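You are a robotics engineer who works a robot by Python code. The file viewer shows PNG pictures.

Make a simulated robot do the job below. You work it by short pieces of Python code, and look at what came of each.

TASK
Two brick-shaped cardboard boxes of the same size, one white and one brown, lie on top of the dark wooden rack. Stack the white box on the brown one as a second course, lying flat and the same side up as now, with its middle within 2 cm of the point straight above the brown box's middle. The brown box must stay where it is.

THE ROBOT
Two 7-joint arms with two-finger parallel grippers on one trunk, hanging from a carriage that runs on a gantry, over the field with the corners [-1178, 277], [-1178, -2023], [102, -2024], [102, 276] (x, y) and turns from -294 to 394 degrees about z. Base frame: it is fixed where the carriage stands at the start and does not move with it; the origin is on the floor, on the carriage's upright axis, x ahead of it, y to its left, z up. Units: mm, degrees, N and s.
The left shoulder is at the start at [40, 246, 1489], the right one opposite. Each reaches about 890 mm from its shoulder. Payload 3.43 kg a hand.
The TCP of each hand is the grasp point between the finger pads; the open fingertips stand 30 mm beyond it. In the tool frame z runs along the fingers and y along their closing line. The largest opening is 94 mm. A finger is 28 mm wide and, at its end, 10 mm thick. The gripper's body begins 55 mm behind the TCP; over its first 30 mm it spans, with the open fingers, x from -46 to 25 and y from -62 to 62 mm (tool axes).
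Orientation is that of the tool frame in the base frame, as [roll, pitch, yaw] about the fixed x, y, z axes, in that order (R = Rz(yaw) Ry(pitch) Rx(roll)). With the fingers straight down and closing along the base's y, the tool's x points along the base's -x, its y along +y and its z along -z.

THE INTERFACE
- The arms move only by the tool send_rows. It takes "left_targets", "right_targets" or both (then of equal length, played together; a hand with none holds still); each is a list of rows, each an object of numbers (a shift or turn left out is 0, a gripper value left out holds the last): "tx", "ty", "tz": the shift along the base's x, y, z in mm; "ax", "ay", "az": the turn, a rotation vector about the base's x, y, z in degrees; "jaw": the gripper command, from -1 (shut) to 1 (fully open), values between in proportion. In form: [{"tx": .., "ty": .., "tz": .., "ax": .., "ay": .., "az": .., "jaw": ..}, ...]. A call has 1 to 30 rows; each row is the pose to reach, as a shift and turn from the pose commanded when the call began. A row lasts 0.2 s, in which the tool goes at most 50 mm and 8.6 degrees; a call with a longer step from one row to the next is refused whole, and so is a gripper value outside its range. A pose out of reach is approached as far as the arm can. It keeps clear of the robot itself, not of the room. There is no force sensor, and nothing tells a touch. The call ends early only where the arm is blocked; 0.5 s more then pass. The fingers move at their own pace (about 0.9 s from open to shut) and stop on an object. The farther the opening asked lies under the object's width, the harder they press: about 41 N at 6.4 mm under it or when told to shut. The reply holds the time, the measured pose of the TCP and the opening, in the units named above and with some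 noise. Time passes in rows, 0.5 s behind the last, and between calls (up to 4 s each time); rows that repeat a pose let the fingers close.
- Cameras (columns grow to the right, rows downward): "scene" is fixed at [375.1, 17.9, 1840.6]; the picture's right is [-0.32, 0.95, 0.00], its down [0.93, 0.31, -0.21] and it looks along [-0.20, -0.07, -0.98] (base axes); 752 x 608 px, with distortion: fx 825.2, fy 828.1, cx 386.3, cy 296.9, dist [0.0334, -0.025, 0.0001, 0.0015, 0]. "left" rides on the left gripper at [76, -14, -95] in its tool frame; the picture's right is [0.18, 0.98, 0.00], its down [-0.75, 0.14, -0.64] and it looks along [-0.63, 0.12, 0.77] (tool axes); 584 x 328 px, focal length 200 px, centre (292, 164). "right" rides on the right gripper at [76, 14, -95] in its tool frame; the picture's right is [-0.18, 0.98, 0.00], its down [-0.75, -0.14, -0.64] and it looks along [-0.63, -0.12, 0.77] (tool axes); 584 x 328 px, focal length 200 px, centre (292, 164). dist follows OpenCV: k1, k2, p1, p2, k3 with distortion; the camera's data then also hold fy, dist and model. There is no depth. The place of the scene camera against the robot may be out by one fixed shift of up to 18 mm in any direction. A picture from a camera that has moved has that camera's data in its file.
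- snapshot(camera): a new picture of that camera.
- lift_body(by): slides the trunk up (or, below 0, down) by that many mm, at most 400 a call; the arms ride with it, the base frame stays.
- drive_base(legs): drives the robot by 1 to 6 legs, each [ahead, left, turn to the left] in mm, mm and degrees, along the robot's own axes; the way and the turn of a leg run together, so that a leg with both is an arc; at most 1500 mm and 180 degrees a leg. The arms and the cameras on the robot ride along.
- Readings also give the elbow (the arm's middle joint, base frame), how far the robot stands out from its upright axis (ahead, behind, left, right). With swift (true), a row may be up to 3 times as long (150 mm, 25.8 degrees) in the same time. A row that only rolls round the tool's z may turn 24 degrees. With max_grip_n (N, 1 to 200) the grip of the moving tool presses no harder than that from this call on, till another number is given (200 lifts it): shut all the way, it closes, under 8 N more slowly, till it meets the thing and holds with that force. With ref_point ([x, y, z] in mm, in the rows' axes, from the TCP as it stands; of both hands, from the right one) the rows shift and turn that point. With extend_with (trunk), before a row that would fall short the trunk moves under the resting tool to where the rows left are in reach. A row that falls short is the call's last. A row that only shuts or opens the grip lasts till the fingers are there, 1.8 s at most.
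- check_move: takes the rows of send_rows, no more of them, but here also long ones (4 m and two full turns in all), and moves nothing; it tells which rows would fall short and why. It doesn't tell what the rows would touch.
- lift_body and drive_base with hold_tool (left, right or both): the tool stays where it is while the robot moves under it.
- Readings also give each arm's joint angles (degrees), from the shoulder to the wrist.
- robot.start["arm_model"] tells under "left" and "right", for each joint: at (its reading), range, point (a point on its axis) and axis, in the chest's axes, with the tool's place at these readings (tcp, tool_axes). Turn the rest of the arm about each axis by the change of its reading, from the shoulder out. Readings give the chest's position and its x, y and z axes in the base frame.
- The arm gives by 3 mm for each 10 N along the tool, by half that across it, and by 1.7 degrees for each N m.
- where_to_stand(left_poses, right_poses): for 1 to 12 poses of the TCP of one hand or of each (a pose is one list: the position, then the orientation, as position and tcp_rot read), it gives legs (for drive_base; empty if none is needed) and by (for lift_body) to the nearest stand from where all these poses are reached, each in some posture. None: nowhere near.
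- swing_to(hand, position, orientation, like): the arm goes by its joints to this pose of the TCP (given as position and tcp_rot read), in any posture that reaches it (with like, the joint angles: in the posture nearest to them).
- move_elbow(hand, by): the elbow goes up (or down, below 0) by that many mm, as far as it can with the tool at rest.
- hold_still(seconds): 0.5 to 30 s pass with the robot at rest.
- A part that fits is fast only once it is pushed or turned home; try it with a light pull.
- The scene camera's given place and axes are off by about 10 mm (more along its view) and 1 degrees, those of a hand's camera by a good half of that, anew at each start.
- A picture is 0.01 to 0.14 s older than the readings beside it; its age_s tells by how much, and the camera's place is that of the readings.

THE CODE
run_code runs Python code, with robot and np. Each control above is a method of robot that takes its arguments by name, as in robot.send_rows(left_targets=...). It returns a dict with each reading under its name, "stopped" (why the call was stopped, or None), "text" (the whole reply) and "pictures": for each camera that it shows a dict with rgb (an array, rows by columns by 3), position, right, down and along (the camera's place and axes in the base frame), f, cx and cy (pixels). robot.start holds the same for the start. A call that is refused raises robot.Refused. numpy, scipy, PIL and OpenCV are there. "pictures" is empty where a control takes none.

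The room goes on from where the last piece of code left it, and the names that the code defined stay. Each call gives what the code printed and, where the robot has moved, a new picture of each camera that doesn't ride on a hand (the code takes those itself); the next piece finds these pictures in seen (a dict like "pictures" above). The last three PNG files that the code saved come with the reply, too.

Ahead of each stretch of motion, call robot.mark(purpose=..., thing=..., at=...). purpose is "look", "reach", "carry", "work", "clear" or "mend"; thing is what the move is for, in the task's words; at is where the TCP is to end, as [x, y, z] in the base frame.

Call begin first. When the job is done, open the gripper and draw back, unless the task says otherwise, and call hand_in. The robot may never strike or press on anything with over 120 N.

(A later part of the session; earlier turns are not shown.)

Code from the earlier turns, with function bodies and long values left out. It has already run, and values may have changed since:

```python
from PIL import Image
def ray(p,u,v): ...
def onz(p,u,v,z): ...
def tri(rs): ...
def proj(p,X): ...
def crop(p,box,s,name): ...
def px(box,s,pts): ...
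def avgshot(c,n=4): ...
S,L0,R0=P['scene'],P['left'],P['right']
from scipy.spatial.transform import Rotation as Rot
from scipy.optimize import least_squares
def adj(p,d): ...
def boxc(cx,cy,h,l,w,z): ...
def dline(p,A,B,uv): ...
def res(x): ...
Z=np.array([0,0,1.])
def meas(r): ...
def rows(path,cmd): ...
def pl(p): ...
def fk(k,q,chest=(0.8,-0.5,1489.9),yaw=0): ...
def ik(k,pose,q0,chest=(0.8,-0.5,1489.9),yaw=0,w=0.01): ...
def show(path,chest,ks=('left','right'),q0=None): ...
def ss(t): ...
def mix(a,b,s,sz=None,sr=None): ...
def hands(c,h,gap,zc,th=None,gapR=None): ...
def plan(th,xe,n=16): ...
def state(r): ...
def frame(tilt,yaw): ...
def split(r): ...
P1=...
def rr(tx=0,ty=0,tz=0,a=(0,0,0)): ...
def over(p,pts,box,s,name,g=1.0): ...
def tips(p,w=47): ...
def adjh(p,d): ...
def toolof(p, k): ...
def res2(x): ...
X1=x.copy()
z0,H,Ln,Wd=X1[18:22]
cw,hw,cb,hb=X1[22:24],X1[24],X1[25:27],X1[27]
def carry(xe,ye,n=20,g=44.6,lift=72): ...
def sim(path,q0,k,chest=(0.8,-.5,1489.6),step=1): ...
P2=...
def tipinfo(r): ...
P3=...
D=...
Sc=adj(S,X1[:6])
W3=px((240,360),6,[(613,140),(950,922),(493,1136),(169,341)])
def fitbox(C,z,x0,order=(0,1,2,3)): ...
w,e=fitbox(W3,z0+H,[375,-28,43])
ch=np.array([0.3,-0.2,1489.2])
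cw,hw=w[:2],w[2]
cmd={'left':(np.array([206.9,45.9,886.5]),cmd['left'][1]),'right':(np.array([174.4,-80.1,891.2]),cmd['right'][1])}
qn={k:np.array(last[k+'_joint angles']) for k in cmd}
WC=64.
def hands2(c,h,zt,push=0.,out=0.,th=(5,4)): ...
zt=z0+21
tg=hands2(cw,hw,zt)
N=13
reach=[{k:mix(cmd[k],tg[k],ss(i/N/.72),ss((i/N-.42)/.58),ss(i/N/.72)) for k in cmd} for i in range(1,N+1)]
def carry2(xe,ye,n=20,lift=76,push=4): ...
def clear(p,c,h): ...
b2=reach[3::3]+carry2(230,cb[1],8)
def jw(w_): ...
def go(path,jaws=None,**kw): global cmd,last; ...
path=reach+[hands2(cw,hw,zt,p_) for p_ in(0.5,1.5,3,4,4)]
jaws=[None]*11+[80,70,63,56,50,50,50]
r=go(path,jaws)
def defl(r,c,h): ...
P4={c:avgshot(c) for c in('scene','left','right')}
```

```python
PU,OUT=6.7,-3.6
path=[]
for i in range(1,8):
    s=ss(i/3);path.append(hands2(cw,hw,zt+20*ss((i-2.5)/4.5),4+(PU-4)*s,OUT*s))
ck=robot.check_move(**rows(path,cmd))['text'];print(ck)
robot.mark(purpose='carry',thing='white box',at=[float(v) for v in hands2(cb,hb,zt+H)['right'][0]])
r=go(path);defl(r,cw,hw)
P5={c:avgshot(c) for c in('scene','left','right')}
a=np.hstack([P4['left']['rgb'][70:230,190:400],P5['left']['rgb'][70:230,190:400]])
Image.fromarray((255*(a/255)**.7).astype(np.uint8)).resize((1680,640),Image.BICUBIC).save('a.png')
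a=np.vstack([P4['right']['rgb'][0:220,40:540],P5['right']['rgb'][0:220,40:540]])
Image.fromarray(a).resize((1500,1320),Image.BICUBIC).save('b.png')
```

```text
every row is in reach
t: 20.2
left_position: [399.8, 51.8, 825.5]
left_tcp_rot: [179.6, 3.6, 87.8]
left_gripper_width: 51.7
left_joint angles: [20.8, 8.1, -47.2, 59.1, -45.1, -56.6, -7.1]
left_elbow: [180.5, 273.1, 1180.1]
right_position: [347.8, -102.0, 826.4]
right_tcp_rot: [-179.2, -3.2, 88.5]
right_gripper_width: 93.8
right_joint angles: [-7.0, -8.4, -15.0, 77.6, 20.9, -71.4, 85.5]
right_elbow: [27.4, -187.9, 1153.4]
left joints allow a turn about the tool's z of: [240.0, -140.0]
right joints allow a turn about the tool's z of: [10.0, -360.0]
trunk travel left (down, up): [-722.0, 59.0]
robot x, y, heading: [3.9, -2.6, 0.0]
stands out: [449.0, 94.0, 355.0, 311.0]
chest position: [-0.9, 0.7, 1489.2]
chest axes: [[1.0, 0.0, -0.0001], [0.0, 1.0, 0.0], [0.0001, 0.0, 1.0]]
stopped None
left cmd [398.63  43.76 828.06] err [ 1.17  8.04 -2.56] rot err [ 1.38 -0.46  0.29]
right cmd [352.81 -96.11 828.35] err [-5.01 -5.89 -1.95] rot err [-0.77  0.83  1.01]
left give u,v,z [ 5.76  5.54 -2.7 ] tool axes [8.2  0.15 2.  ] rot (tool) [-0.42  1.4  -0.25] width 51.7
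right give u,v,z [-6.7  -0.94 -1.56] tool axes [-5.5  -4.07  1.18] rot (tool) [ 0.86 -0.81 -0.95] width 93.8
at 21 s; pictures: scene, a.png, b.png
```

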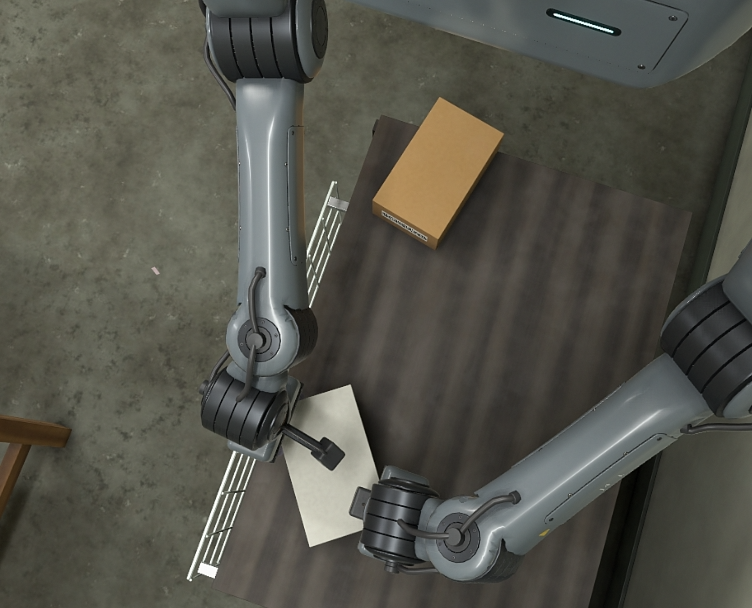

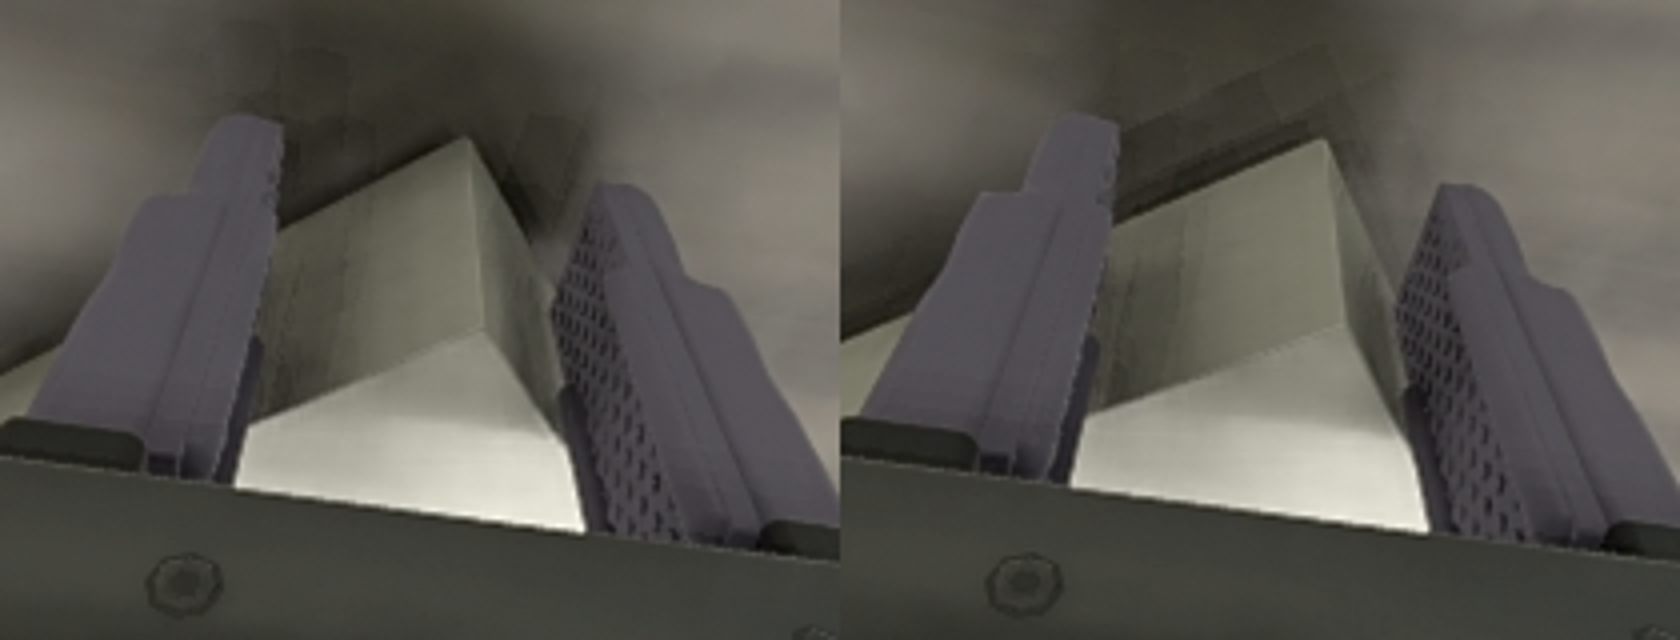

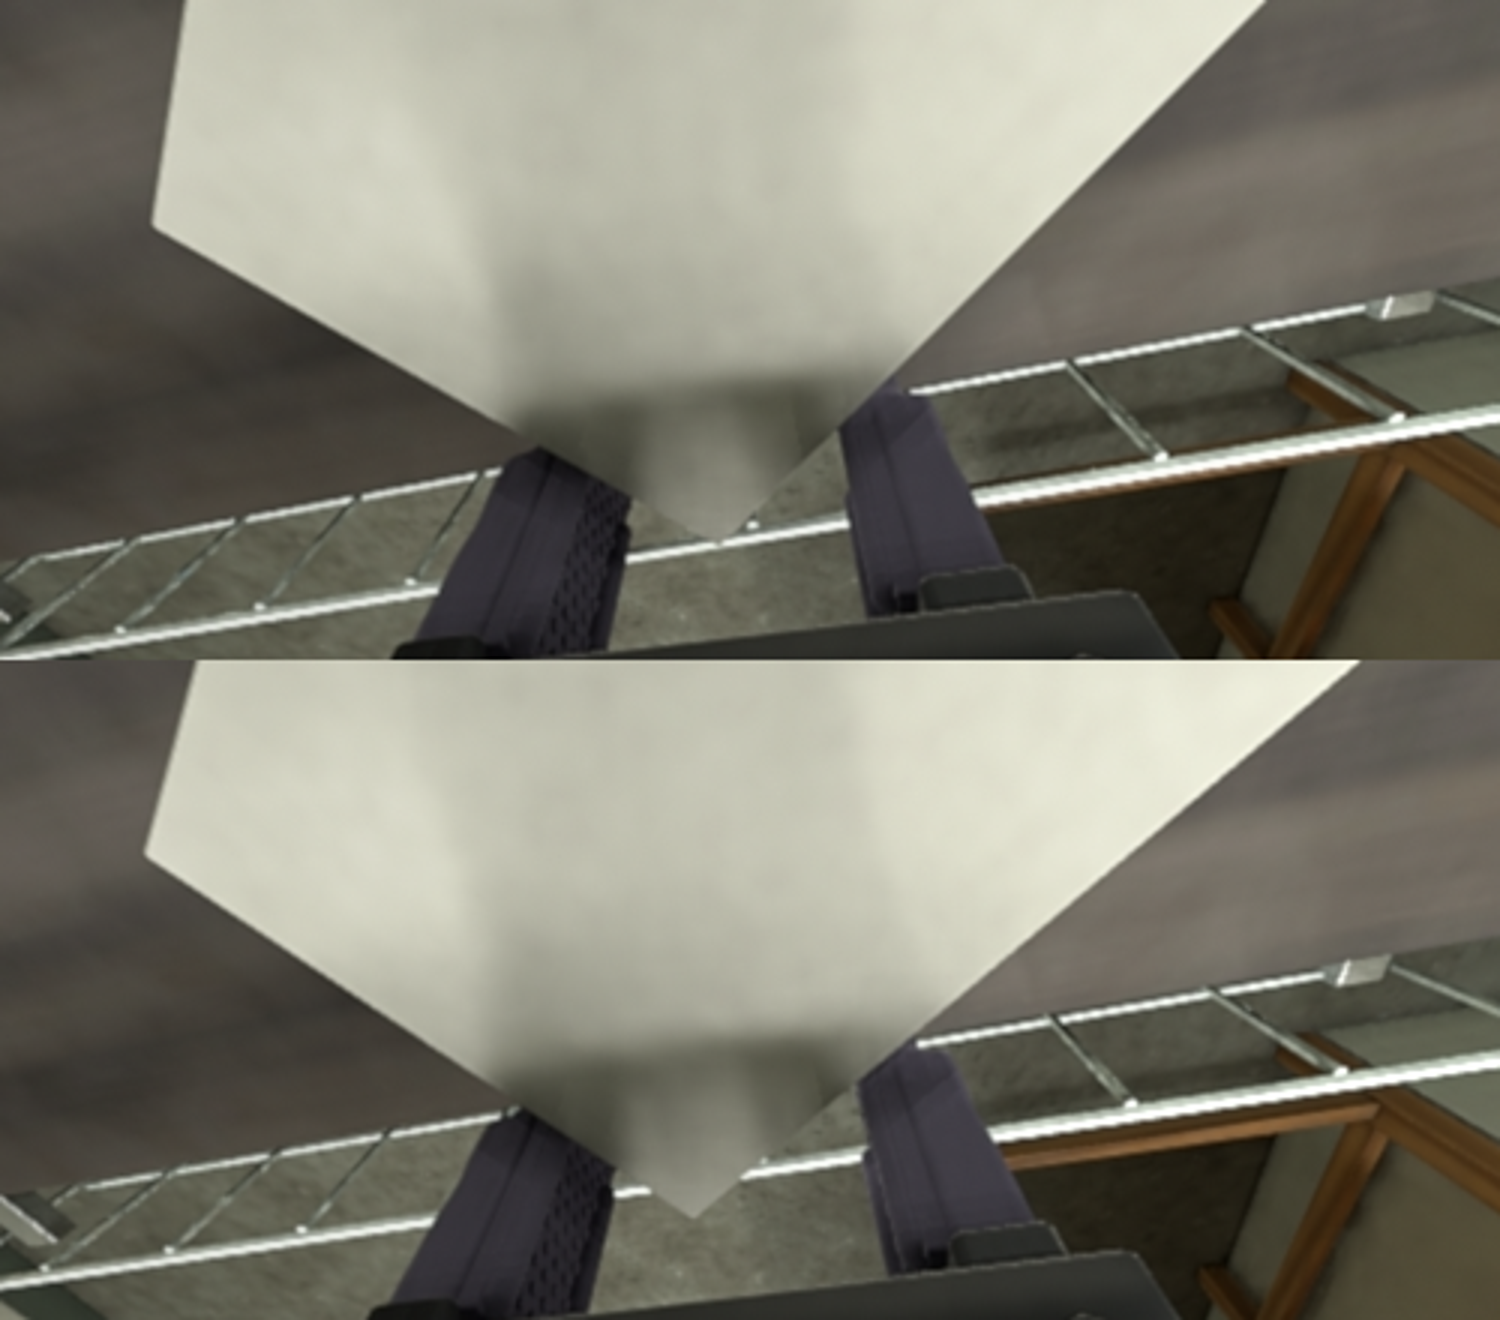

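```python
for k in cmd: print(k,'cam before',P4[k]['position'],'cam after',P5[k]['position'])
r=robot.hold_still(seconds=0.5);print(r['text']);last=r;defl(r,cw,hw)
P6={c:avgshot(c) for c in('scene','left','right')}
for c in('left','right'): crop(P6[c],(0,0,584,328),3,c+'6.png')
crop(P6['scene'],(240,360,440,570),6,'a.png')
```

```text
left cam before [389.9 139.7 897.1] cam after [390.5 136.6 914.8]
right cam before [366.2 -37.8 905.4] cam after [364.  -33.9 923. ]
t: 21.1
left_position: [404.3, 55.2, 824.6]
left_tcp_rot: [179.4, 3.3, 89.7]
left_gripper_width: 52.2
left_joint angles: [20.7, 8.3, -46.7, 59.1, -44.4, -56.9, -6.3]
left_elbow: [179.6, 274.5, 1180.1]
right_position: [345.0, -105.2, 824.1]
right_tcp_rot: [-179.0, -3.3, 87.8]
right_gripper_width: 55.7
right_joint angles: [-7.5, -8.4, -14.5, 77.8, 21.0, -71.5, 85.6]
right_elbow: [27.2, -190.1, 1154.2]
trunk travel left (down, up): [-722.0, 59.0]
robot x, y, heading: [3.9, -2.6, 0.0]
stands out: [451.0, 94.0, 356.0, 311.0]
chest position: [-0.9, 0.7, 1489.2]
chest axes: [[1.0, 0.0, -0.0001], [0.0, 1.0, 0.0], [0.0001, 0.0, 1.0]]
left give u,v,z [11.48  5.79 -3.29] tool axes [12.45  4.02  2.22] rot (tool) [-0.76  1.71 -2.14] width 52.2
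right give u,v,z [-11.69  -0.9   -3.77] tool axes [-9.15 -7.63  3.14] rot (tool) [ 1.02 -0.7  -0.25] width 55.7
at 21 s; pictures: scene, left6.png, right6.png, a.png
```

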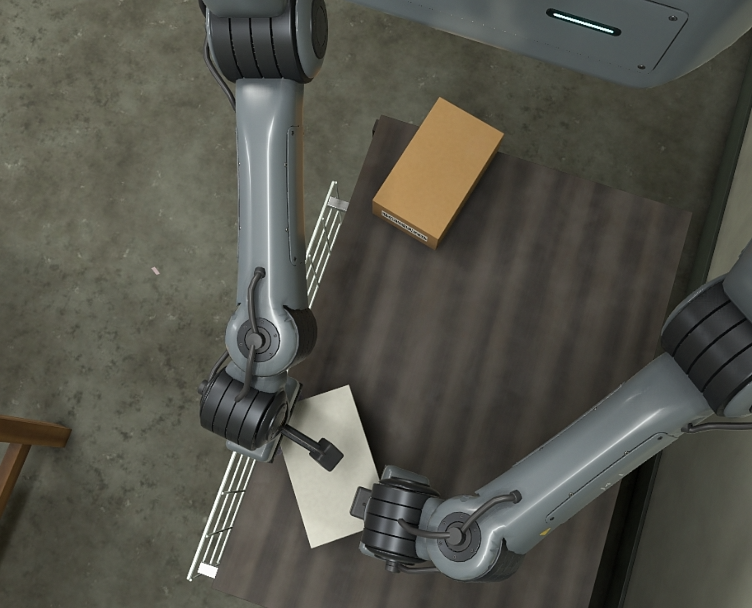

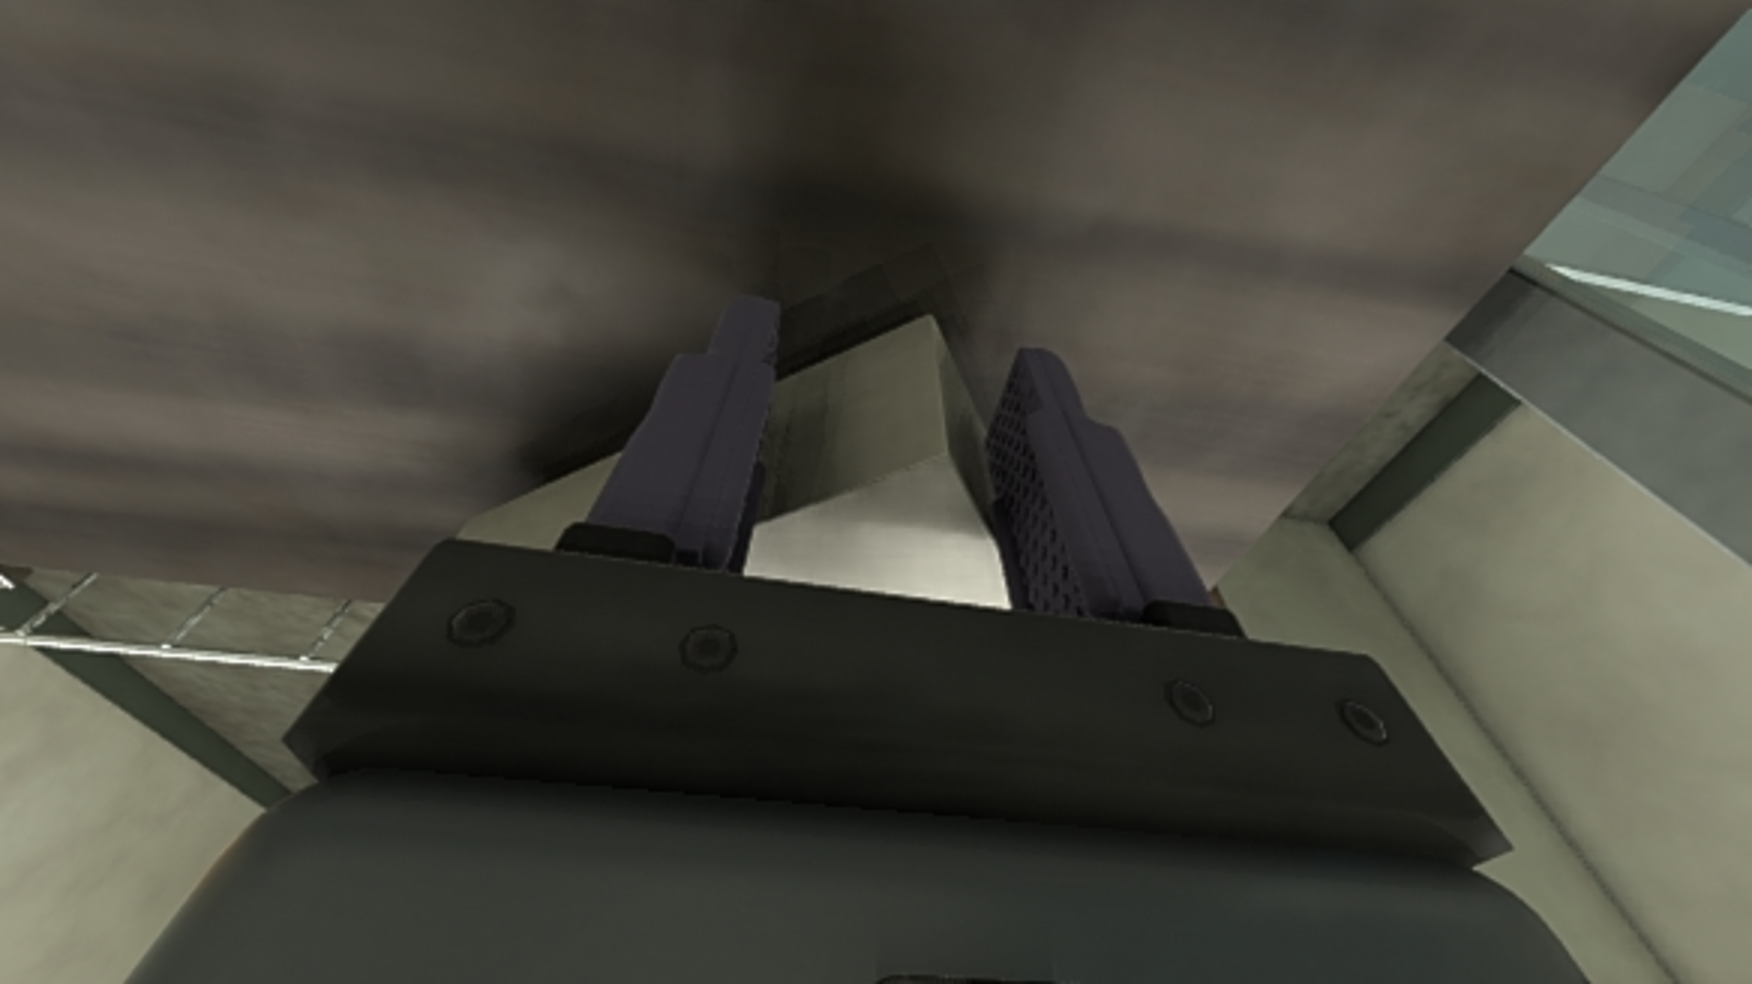

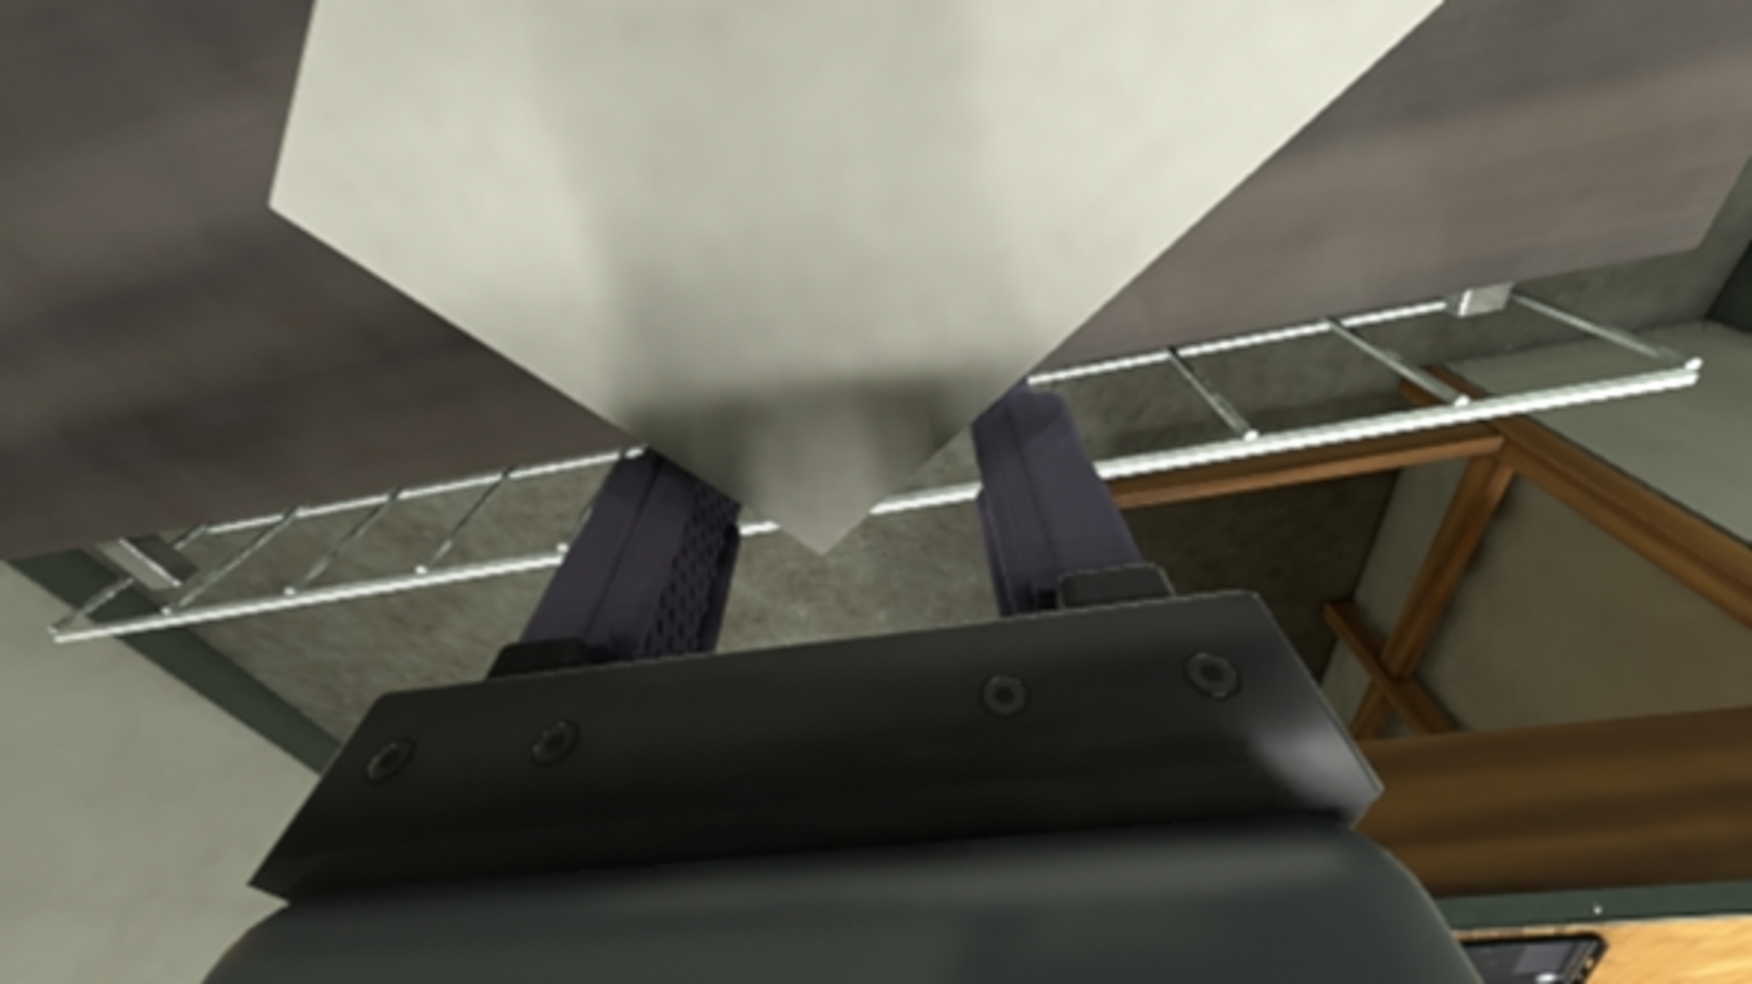

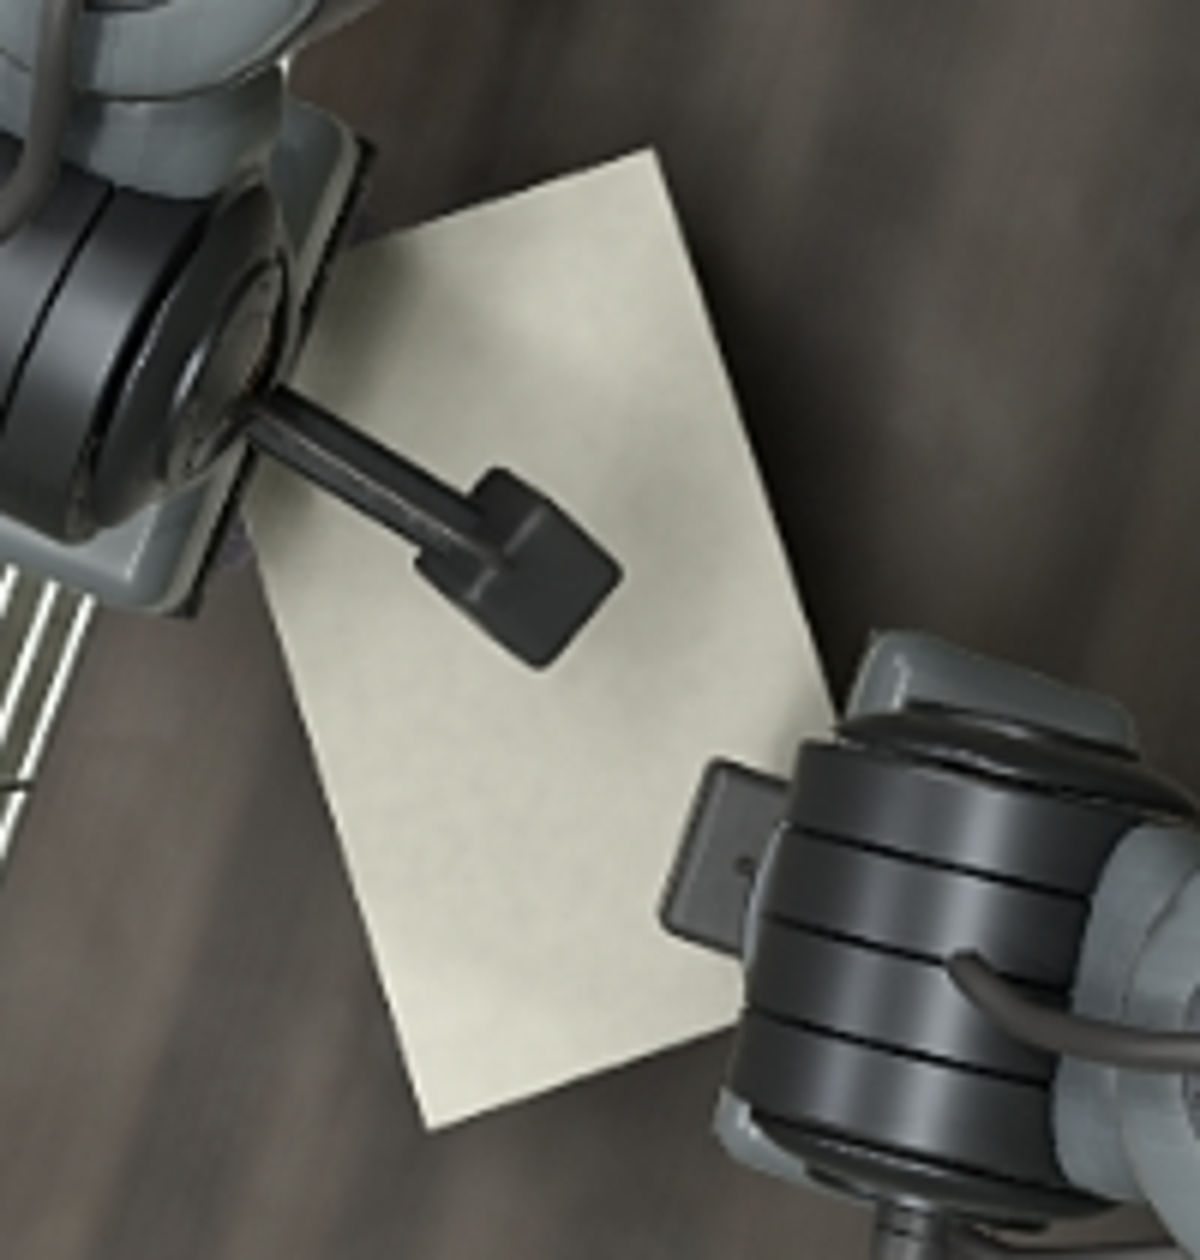

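```python
def box3(x):
    Rm=Rot.from_euler('xyz',x[3:6],degrees=True)
    top=np.array([[-1,1,1],[1,1,1],[1,-1,1],[-1,-1,1]])*[Ln/2,Wd/2,H/2]
    return Rm.apply(np.vstack([top,top*[1,1,-1]]))+x[:3]
l6,r6=adjh(P6['left'],X1[12:18]),adjh(P6['right'],X1[6:12])
s_=px((240,360),6,[(654,148),(428,1133),(360,241),(832,700),(250,550),(738,1026)])
r_=px((0,0),3,[(823,555),(270,207),(1441,0),(315,0)])
l_=px((0,0),3,[(948,453),(933,315),(780,380),(760,522)])
def rs(x):
    C=box3(x)
    return np.r_[(proj(Sc,C[0])-s_[0])*2,(proj(Sc,C[2])-s_[1])*2,2*dline(Sc,C[0],C[3],s_[2]),2*dline(Sc,C[0],C[1],s_[3]),2*dline(Sc,C[2],C[3],s_[4]),2*dline(Sc,C[2],C[1],s_[5]),
      (proj(r6,C[3])-r_[0])/1.5,(proj(r6,C[0])-r_[1])/1.5,dline(r6,C[3],C[2],r_[2])/1.5,dline(r6,C[0],C[1],r_[3])/1.5,
      (proj(l6,C[1])-l_[0])/1.5,(proj(l6,C[5])-l_[1])/1.5,dline(l6,C[5],C[4],l_[2])/1.5,dline(l6,C[1],C[0],l_[3])/1.5]
f=least_squares(rs,[376,-26,800,0,0,38]);bp=f.x;print(bp,f.fun.round(1));print('bottom above rack',box3(bp)[4:,2]-z0)
qn={k:np.array(last[k+'_joint angles']) for k in cmd}
def moved(c0,piv,d,ang):
    Rm=Rot.from_euler('z',ang,degrees=True);piv=np.array(piv,float)
    return {k:(piv+Rm.apply(c0[k][0]-piv)+d,Rm*c0[k][1]) for k in c0}
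def carry3(xe,ye,n=20,bot=z0+H+20):
    p=[]
    for t in np.linspace(1/n,1,n):
        s=ss(t);p.append(moved(cmd,bp[:3],np.array([(xe-bp[0])*s,(ye-bp[1])*s,(bot+H/2-bp[2])*ss(t)]),(hb-bp[5])*s))
    return p
for xe,ye in((230,-20),(200,-45)):
    for k in cmd: sim(carry3(xe,ye),qn[k],k,step=4)
    print(robot.check_move(**rows(carry3(xe,ye),cmd))['text'])
for dy in(-60,60,100): print(dy,robot.check_move(**rows(carry3(200,-30+dy),cmd))['text'])
```

```text
[376.31 -28.32 801.5   -0.84   0.11  37.12] [-1.8 -2.6  1.1  0.5 -1.3 -0.4 -1.3 -0.1 -1.7  0.4 -0.1  1.1  1.4 -0.6  4.5 -1.2  2.7 -0.8  1.3  0.7]
bottom above rack [15.25 14.92 16.38 16.71]
left 0 [398.  44. 828.] [ 21.   8. -46.  59. -46. -56.  -7.] 0.0 elbow [ 180.  269. 1180.]
left 4 [385.  41. 837.] [ 20.   9. -48.  63. -50. -57.  -9.] 0.0 elbow [ 177.  276. 1179.]
left 8 [361.  34. 853.] [ 20.  10. -50.  68. -57. -58. -12.] 0.0 elbow [ 175.  284. 1179.]
left 12 [332.  23. 870.] [ 20.  11. -53.  74. -65. -60. -16.] 0.0 elbow [ 172.  286. 1179.]
left 16 [307.  12. 883.] [ 20.  11. -56.  78. -71. -61. -18.] 0.0 elbow [ 171.  284. 1178.]
left 19 [300.   9. 887.] [ 20.  11. -56.  79. -73. -61. -18.] 0.0 elbow [ 171.  283. 1177.]
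right 0 [351. -96. 829.] [ -7.  -9. -15.  78.  21. -71.  86.] 0.0 elbow [  28. -184. 1155.]
right 4 [321. -91. 838.] [-13.  -9. -17.  84.  27. -70.  90.] 0.0 elbow [  -3. -183. 1158.]
right 8 [267. -79. 853.] [-21.  -9. -22.  92.  38. -68.  95.] 0.0 elbow [ -52. -180. 1169.]
right 12 [212. -63. 871.] [-30. -11. -27.  98.  49. -63. 101.] 0.0 elbow [ -98. -168. 1189.]
right 16 [173. -49. 884.] [-36. -14. -29. 102.  54. -58. 106.] 0.0 elbow [-130. -151. 1211.]
right 19 [163. -45. 887.] [-38. -15. -30. 103.  55. -56. 108.] 0.0 elbow [-138. -146. 1218.]
every row is in reach
left 0 [398.  43. 828.] [ 21.   8. -47.  59. -46. -56.  -7.] 0.0 elbow [ 180.  269. 1180.]
left 4 [381.  37. 837.] [ 20.   9. -48.  63. -50. -57.  -9.] 0.0 elbow [ 175.  275. 1178.]
left 8 [348.  24. 853.] [ 19.  10. -51.  70. -57. -59. -12.] 0.0 elbow [ 168.  281. 1176.]
left 12 [310.   5. 870.] [ 18.  10. -55.  76. -64. -62. -14.] 0.0 elbow [ 162.  279. 1174.]
left 16 [279. -11. 883.] [ 17.   9. -58.  79. -70. -64. -16.] 0.0 elbow [ 158.  273. 1171.]
left 19 [270. -16. 887.] [ 17.   9. -58.  80. -72. -65. -16.] 0.0 elbow [ 157.  270. 1171.]
right 0 [351. -96. 829.] [ -7.  -9. -15.  78.  21. -71.  86.] 0.0 elbow [  28. -184. 1155.]
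right 4 [316. -95. 838.] [-13.  -9. -17.  85.  27. -70.  89.] 0.0 elbow [  -8. -185. 1159.]
right 8 [255. -90. 853.] [-24.  -9. -21.  94.  37. -68.  95.] 0.0 elbow [ -66. -183. 1173.]
right 12 [191. -81. 871.] [-34. -11. -24. 102.  45. -62. 101.] 0.0 elbow [-122. -170. 1201.]
right 16 [145. -73. 884.] [-43. -14. -25. 106.  48. -56. 107.] 0.0 elbow [-160. -153. 1231.]
right 19 [133. -70. 887.] [-45. -15. -26. 107.  48. -54. 109.] 0.0 elbow [-169. -149. 1241.]
every row is in reach
-60 every row is in reach
60 every row is in reach
100 every row is in reach
at 21 s; pictures: scene
```

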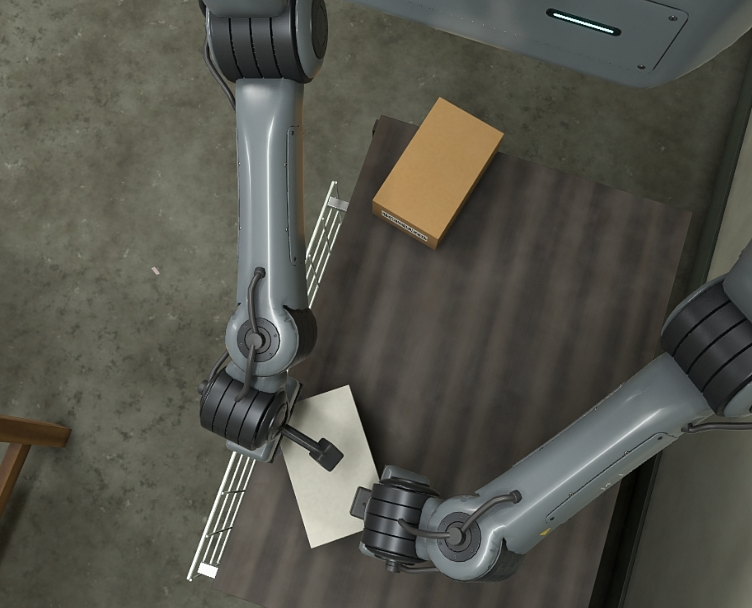

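```python
path=carry3(230,cb[1],n=18)
robot.mark(purpose='carry',thing='white box',at=[float(v) for v in path[-1]['right'][0]+[cb[0]-230,0,-20]])
r=go(path,[50]*len(path));defl(r,cb,hb)
P7={c:avgshot(c) for c in('scene','left','right')}
for c in('left','right'): crop(P7[c],(0,0,584,328),3,c+'7.png')
crop(P7['scene'],(290,220,490,450),6,'a.png')
```

```text
t: 25.2
left_position: [310.7, 13.2, 887.7]
left_tcp_rot: [179.4, 2.8, 39.1]
left_gripper_width: 52.2
left_joint angles: [20.0, 11.2, -56.7, 79.2, -70.9, -62.9, -17.4]
left_elbow: [172.8, 286.4, 1174.8]
right_position: [149.1, -46.1, 884.3]
right_tcp_rot: [-179.5, -2.4, 37.8]
right_gripper_width: 51.5
right_joint angles: [-34.6, -5.5, -37.8, 102.4, 57.4, -61.9, 117.5]
right_elbow: [-133.4, -194.1, 1196.3]
left joints allow a turn about the tool's z of: [210.0, -310.0]
right joints allow a turn about the tool's z of: [0.0, -360.0]
trunk travel left (down, up): [-722.0, 59.0]
robot x, y, heading: [3.9, -2.6, 0.0]
stands out: [415.0, 211.0, 367.0, 309.0]
chest position: [-0.8, 0.7, 1488.8]
chest axes: [[1.0, 0.0, -0.0001], [0.0, 1.0, 0.0], [0.0001, 0.0, 1.0]]
stopped None
left cmd [299.7    8.6  886.84] err [11.    4.6   0.86] rot err [ 0.89 -2.1   1.88]
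right cmd [162.83 -45.52 887.12] err [-13.73  -0.58  -2.82] rot err [-0.58  1.57  0.57]
left give u,v,z [8.83 6.81 1.1 ] tool axes [10.74  2.46 -2.04] rot (tool) [-0.73  2.21 -1.83] width 52.2
right give u,v,z [-13.68  -3.53  -2.87] tool axes [-11.61  -8.29   2.07] rot (tool) [ 0.53 -1.6  -0.53] width 51.5
at 25 s; pictures: scene, left7.png, right7.png, a.png
```

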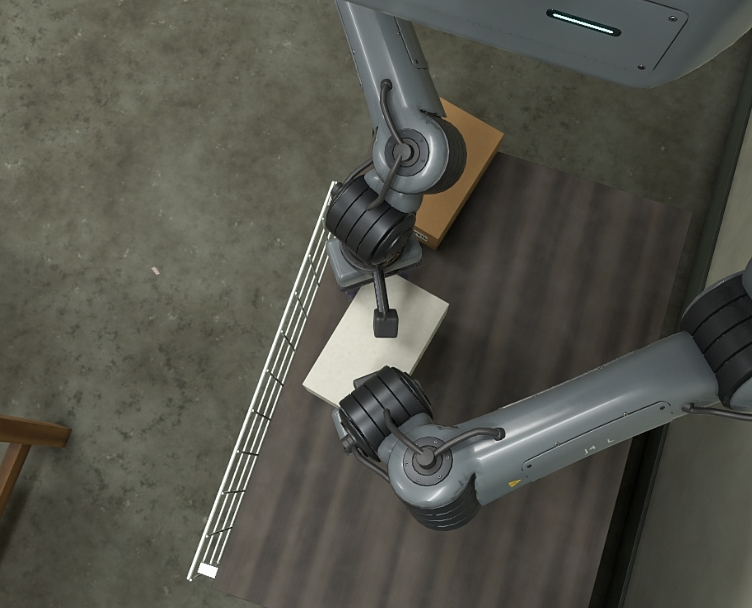

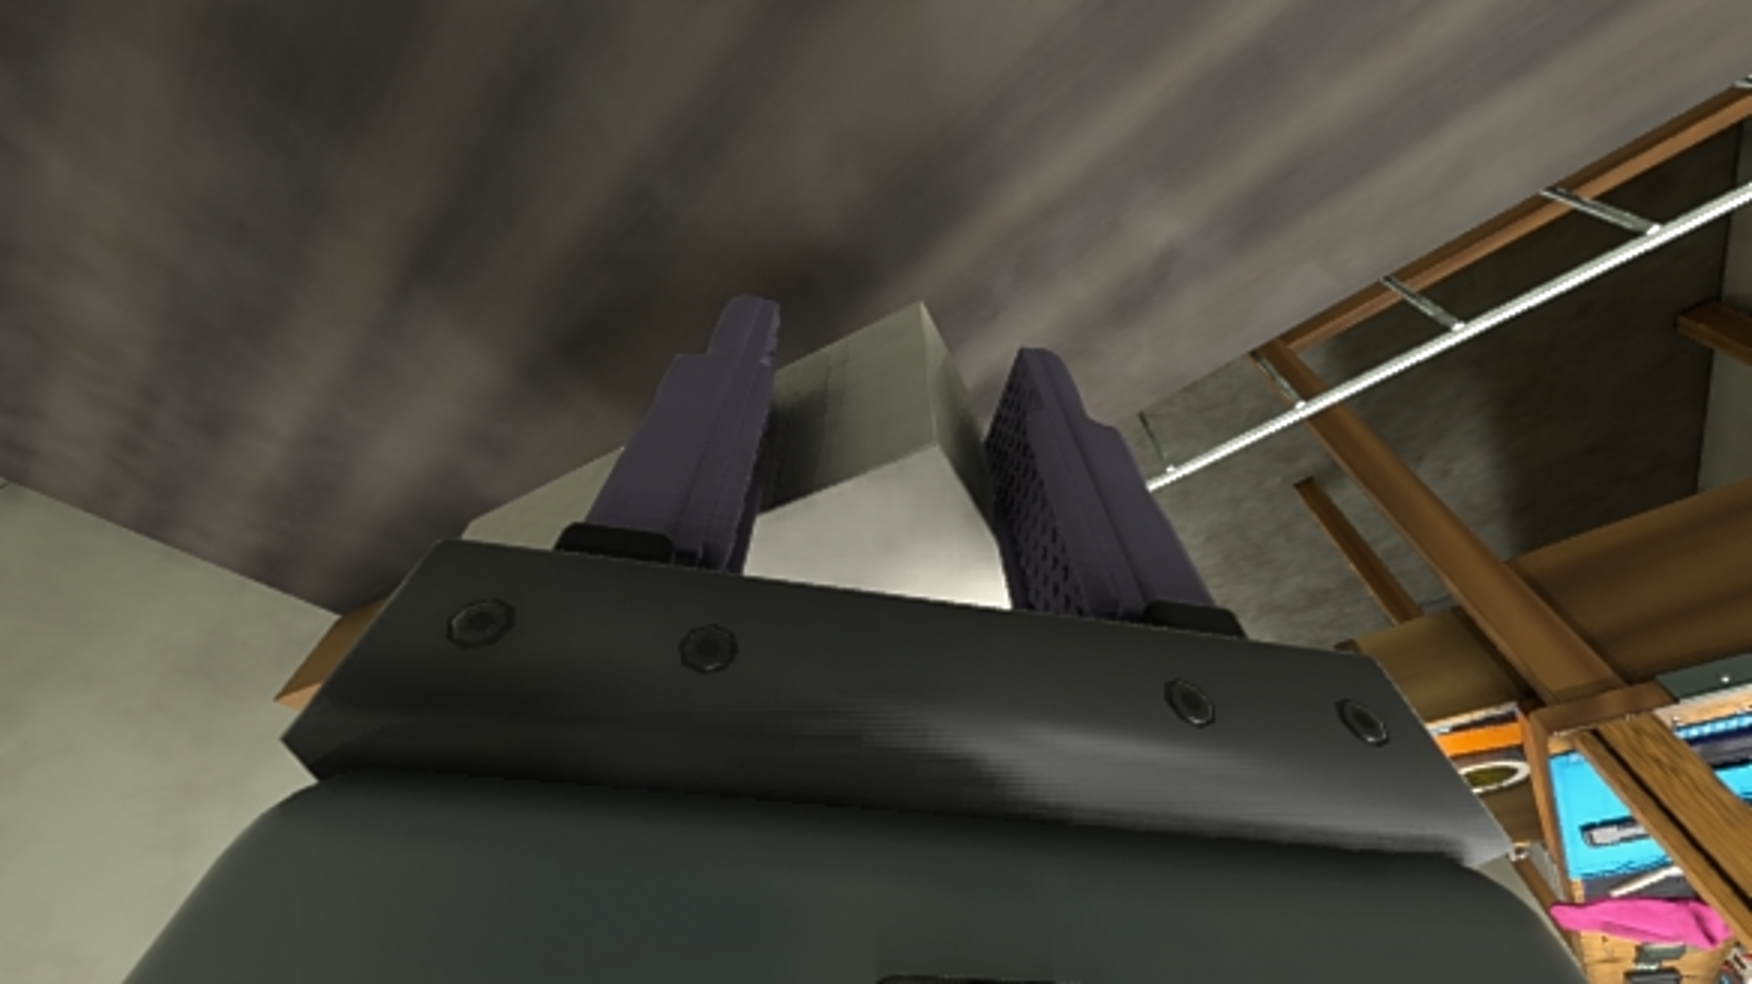

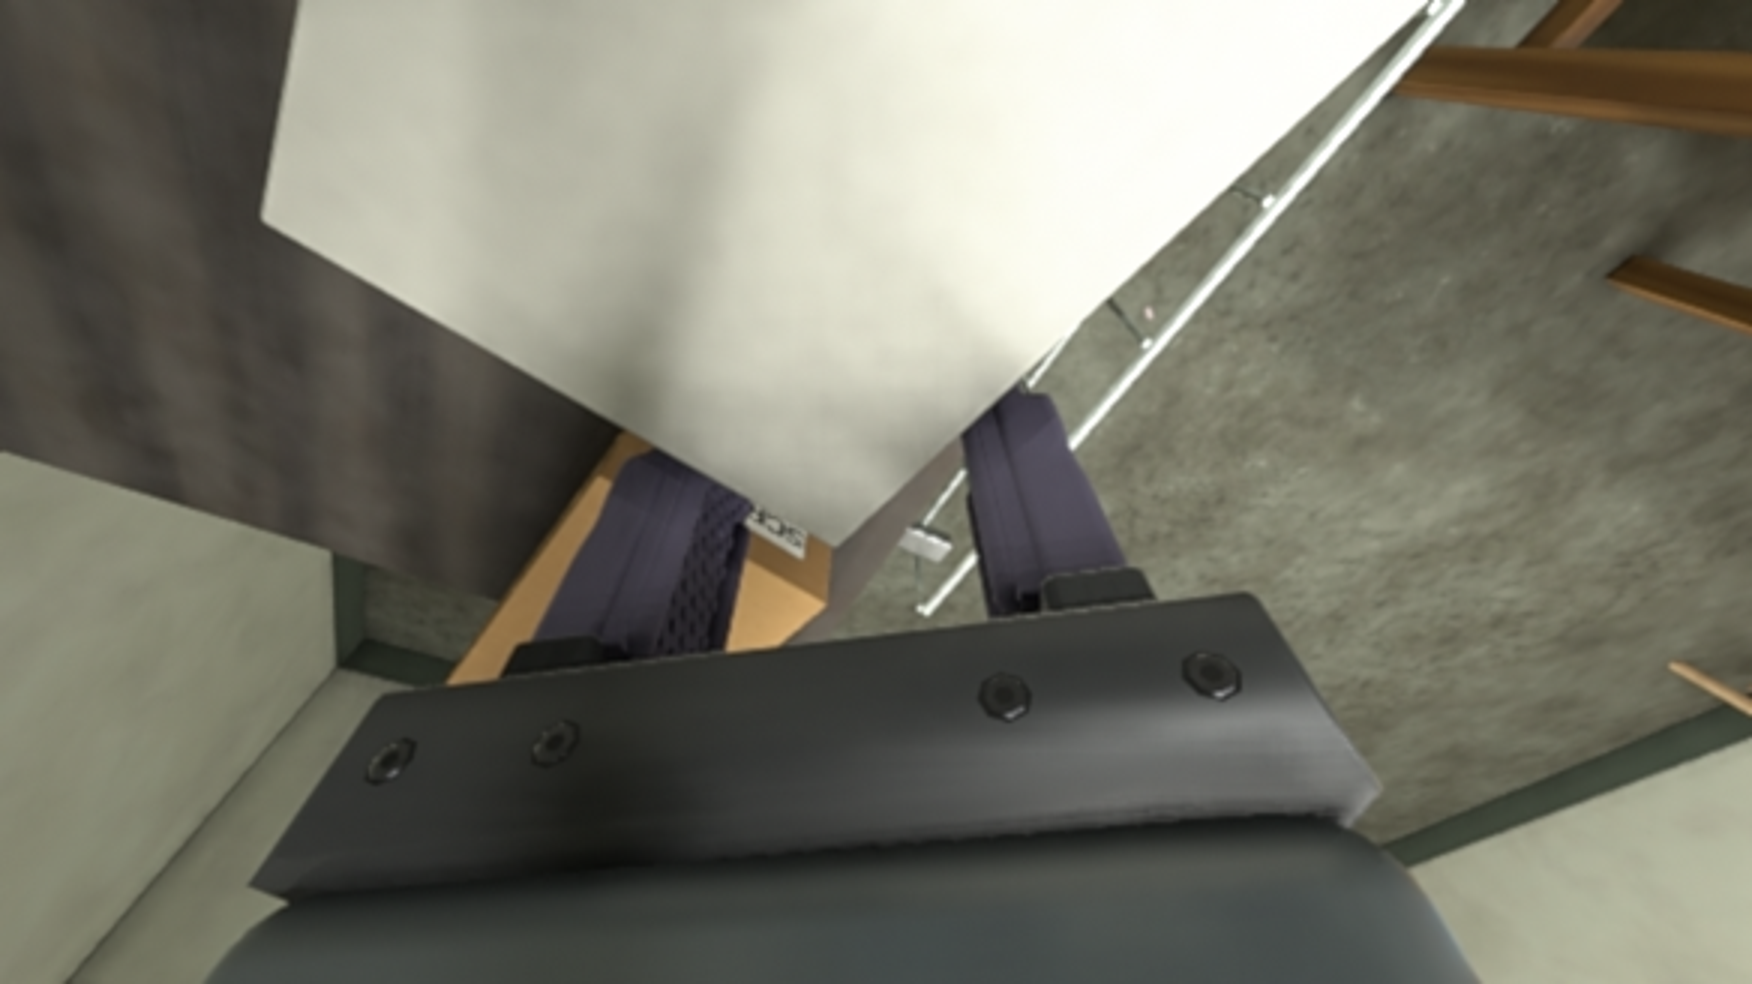

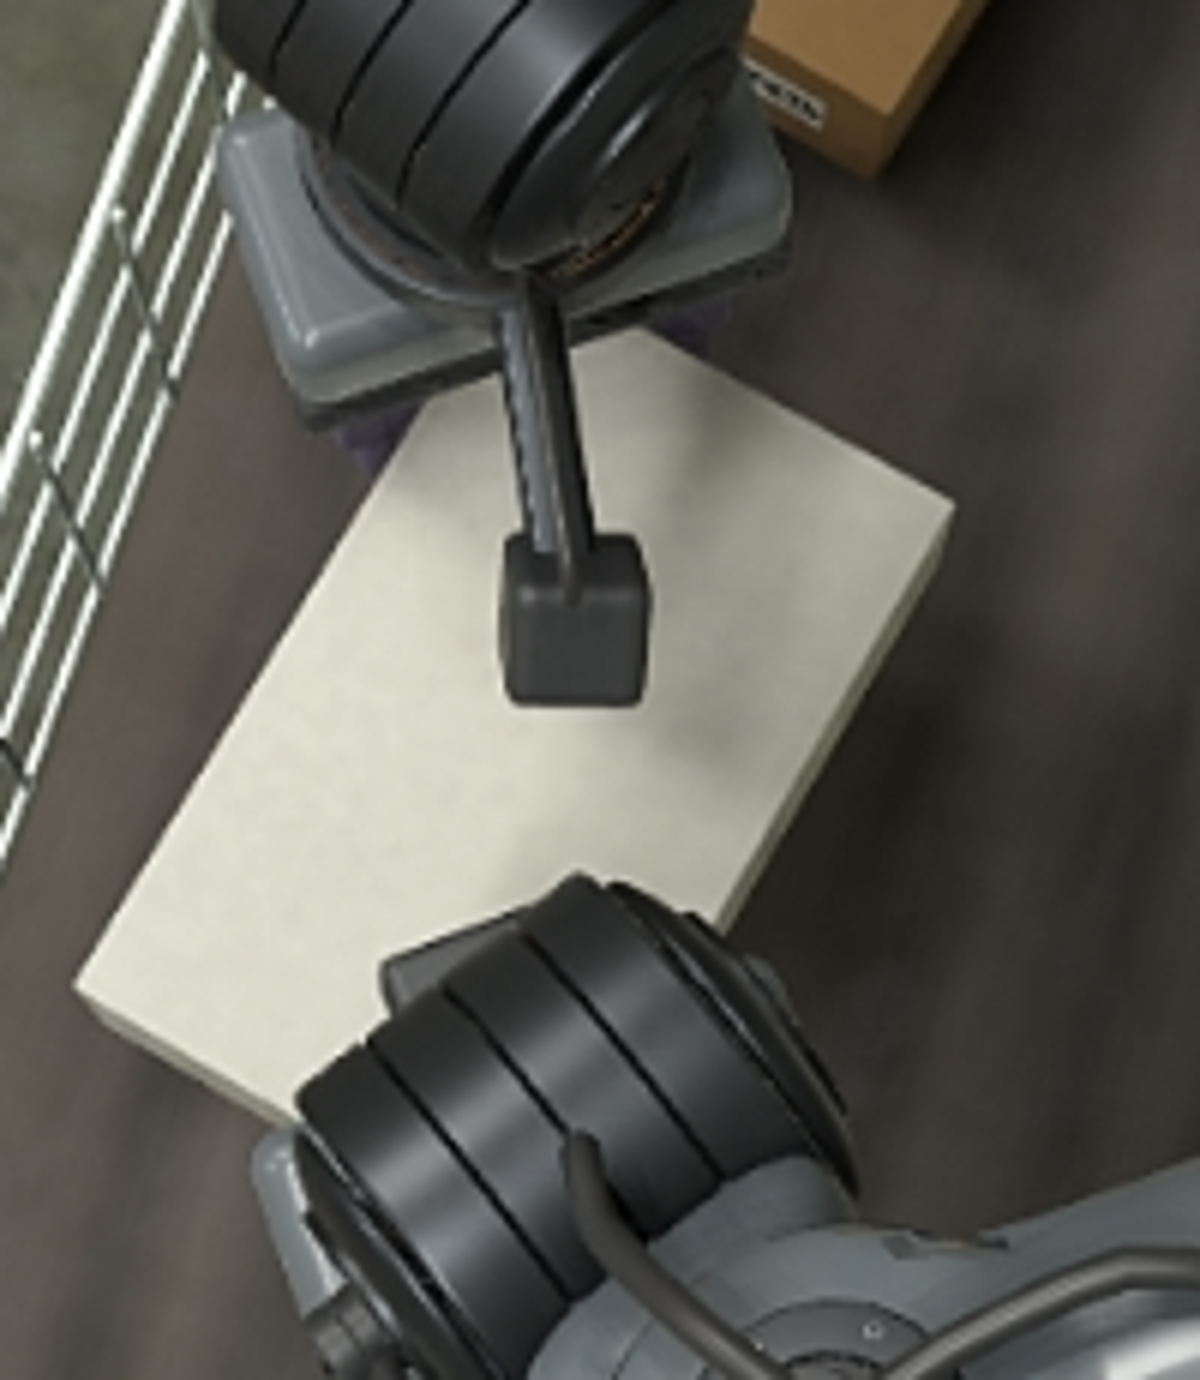

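```python
l7,r7=adjh(P7['left'],X1[12:18]),adjh(P7['right'],X1[6:12])
s_=px((290,220),6,[(956,506),(74,987),(650,329),(716,915),(420,412),(292,1110)])
r_=px((0,0),3,[(836,549),(261,218),(1429,0),(300,0)])
l_=px((0,0),3,[(936,444),(921,301),(780,370),(760,514)])
def mk(l6,r6,s_,r_,l_):
  def rs(x):
    C=box3(x)
    return np.r_[(proj(Sc,C[0])-s_[0])*2,(proj(Sc,C[2])-s_[1])*2,2*dline(Sc,C[0],C[3],s_[2]),2*dline(Sc,C[0],C[1],s_[3]),2*dline(Sc,C[2],C[3],s_[4]),2*dline(Sc,C[2],C[1],s_[5]),
      (proj(r6,C[3])-r_[0])/1.5,(proj(r6,C[0])-r_[1])/1.5,dline(r6,C[3],C[2],r_[2])/1.5,dline(r6,C[0],C[1],r_[3])/1.5,
      (proj(l6,C[1])-l_[0])/1.5,(proj(l6,C[5])-l_[1])/1.5,dline(l6,C[5],C[4],l_[2])/1.5,dline(l6,C[1],C[0],l_[3])/1.5]
  return rs
f=least_squares(mk(l7,r7,s_,r_,l_),[230,-20,860,0,0,-13]);bp=f.x;print(bp,f.fun.round(1));print('bottom above brown top',box3(bp)[4:,2]-z0-H)
# check the brown box's place with the hand pictures taken earlier
Bc=boxc(*cb,hb,Ln,Wd,z0+H)
r3,l3=adjh(P3['right'],X1[6:12]),adjh(P3['left'],X1[12:18])
obs=[(r3,Bc[1],(361,211)),(r3,Bc[1]-[0,0,H],(472,191)),(r3,Bc[3],(132,570)),(l3,Bc[1],(473,311)),(l3,Bc[1]-[0,0,H],(529,205)),(l3,Bc[3],(152,405)),(r7,Bc[2],(827,604))]
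for c,X,uv in obs: print(proj(c,X)-np.array(px((0,0),3,[uv])[0]))
def rb(x):
    D_=boxc(x[0],x[1],x[2],Ln,Wd,z0+H+x[3]);Q=[D_[1],D_[1]-[0,0,H],D_[3],D_[1],D_[1]-[0,0,H],D_[3],D_[2]]
    return np.concatenate([proj(c,q)-np.array(px((0,0),3,[uv])[0]) for (c,_,uv),q in zip(obs,Q)])
f=least_squares(rb,[*cb,hb,0]);print('brown by hand cams',f.x,f.fun.round(1),'scene',cb,hb)
```

```text
[230.26 -18.08 862.18   0.99  -0.77 -11.61] [ 2.4 -4.  -0.1  0.9 -3.3  1.6 -0.5 -2.5 -1.1 -0.5  1.   0.5  0.6 -0.6  4.1 -0.8  3.  -1.1  0.4  0.8]
bottom above brown top [21.62 23.91 22.19 19.91]
[ 1.12 -0.15]
[ 1.74 -1.2 ]
[ 2.06 -1.68]
[1.84 1.26]
[ 2.52 -0.07]
[1.55 1.43]
[ 0.93 -0.84]
brown by hand cams [-29.44 -19.98 -13.25  -0.51] [-0.7  0.8  0.2 -0.4  0.8 -1.6 -0.4  0.7  0.5 -0.5 -0.3  0.9 -0.1  0. ] scene [-27.01 -20.29] -13.160259698436574
at 25 s; pictures: none, as the robot has not moved
```

```python
cb=np.array([-28.0,-20.1]);hb=-13.2
d=cb-bp[:2];print(d)
before=last
robot.mark(purpose='carry',thing='white box',at=[float(v) for v in meas(last)['right'][0]+[d[0],d[1],-21]])
r=robot.drive_base(legs=[[float(d[0]),float(d[1]),0.]]);print(r['text']);last=r
P8={c:avgshot(c) for c in('scene','left','right')}
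for c in('left','right'): crop(P8[c],(0,0,584,328),3,c+'8.png')
crop(P8['scene'],(340,30,540,260),6,'a.png')
```

```text
[-258.26   -2.02]
t: 27.2
left_position: [65.4, 8.4, 887.7]
left_tcp_rot: [179.4, 2.8, 38.5]
left_gripper_width: 52.2
left_joint angles: [20.1, 11.2, -56.9, 79.1, -70.8, -62.9, -17.5]
left_elbow: [-69.6, 282.6, 1179.2]
right_position: [-94.6, -47.2, 883.5]
right_tcp_rot: [-179.5, -2.4, 37.2]
right_gripper_width: 51.6
right_joint angles: [-34.7, -5.6, -37.7, 102.4, 57.2, -61.7, 117.6]
right_elbow: [-375.3, -193.9, 1202.3]
trunk travel left (down, up): [-721.0, 60.0]
robot x, y, heading: [-239.7, -2.2, -0.7]
stands out: [414.0, 212.0, 367.0, 309.0]
chest position: [-244.1, -0.8, 1488.0]
chest axes: [[0.9999, -0.0105, -0.0003], [0.0105, 0.9999, -0.0001], [0.0003, 0.0001, 1.0]]
at 27 s; pictures: scene, left8.png, right8.png, a.png
```

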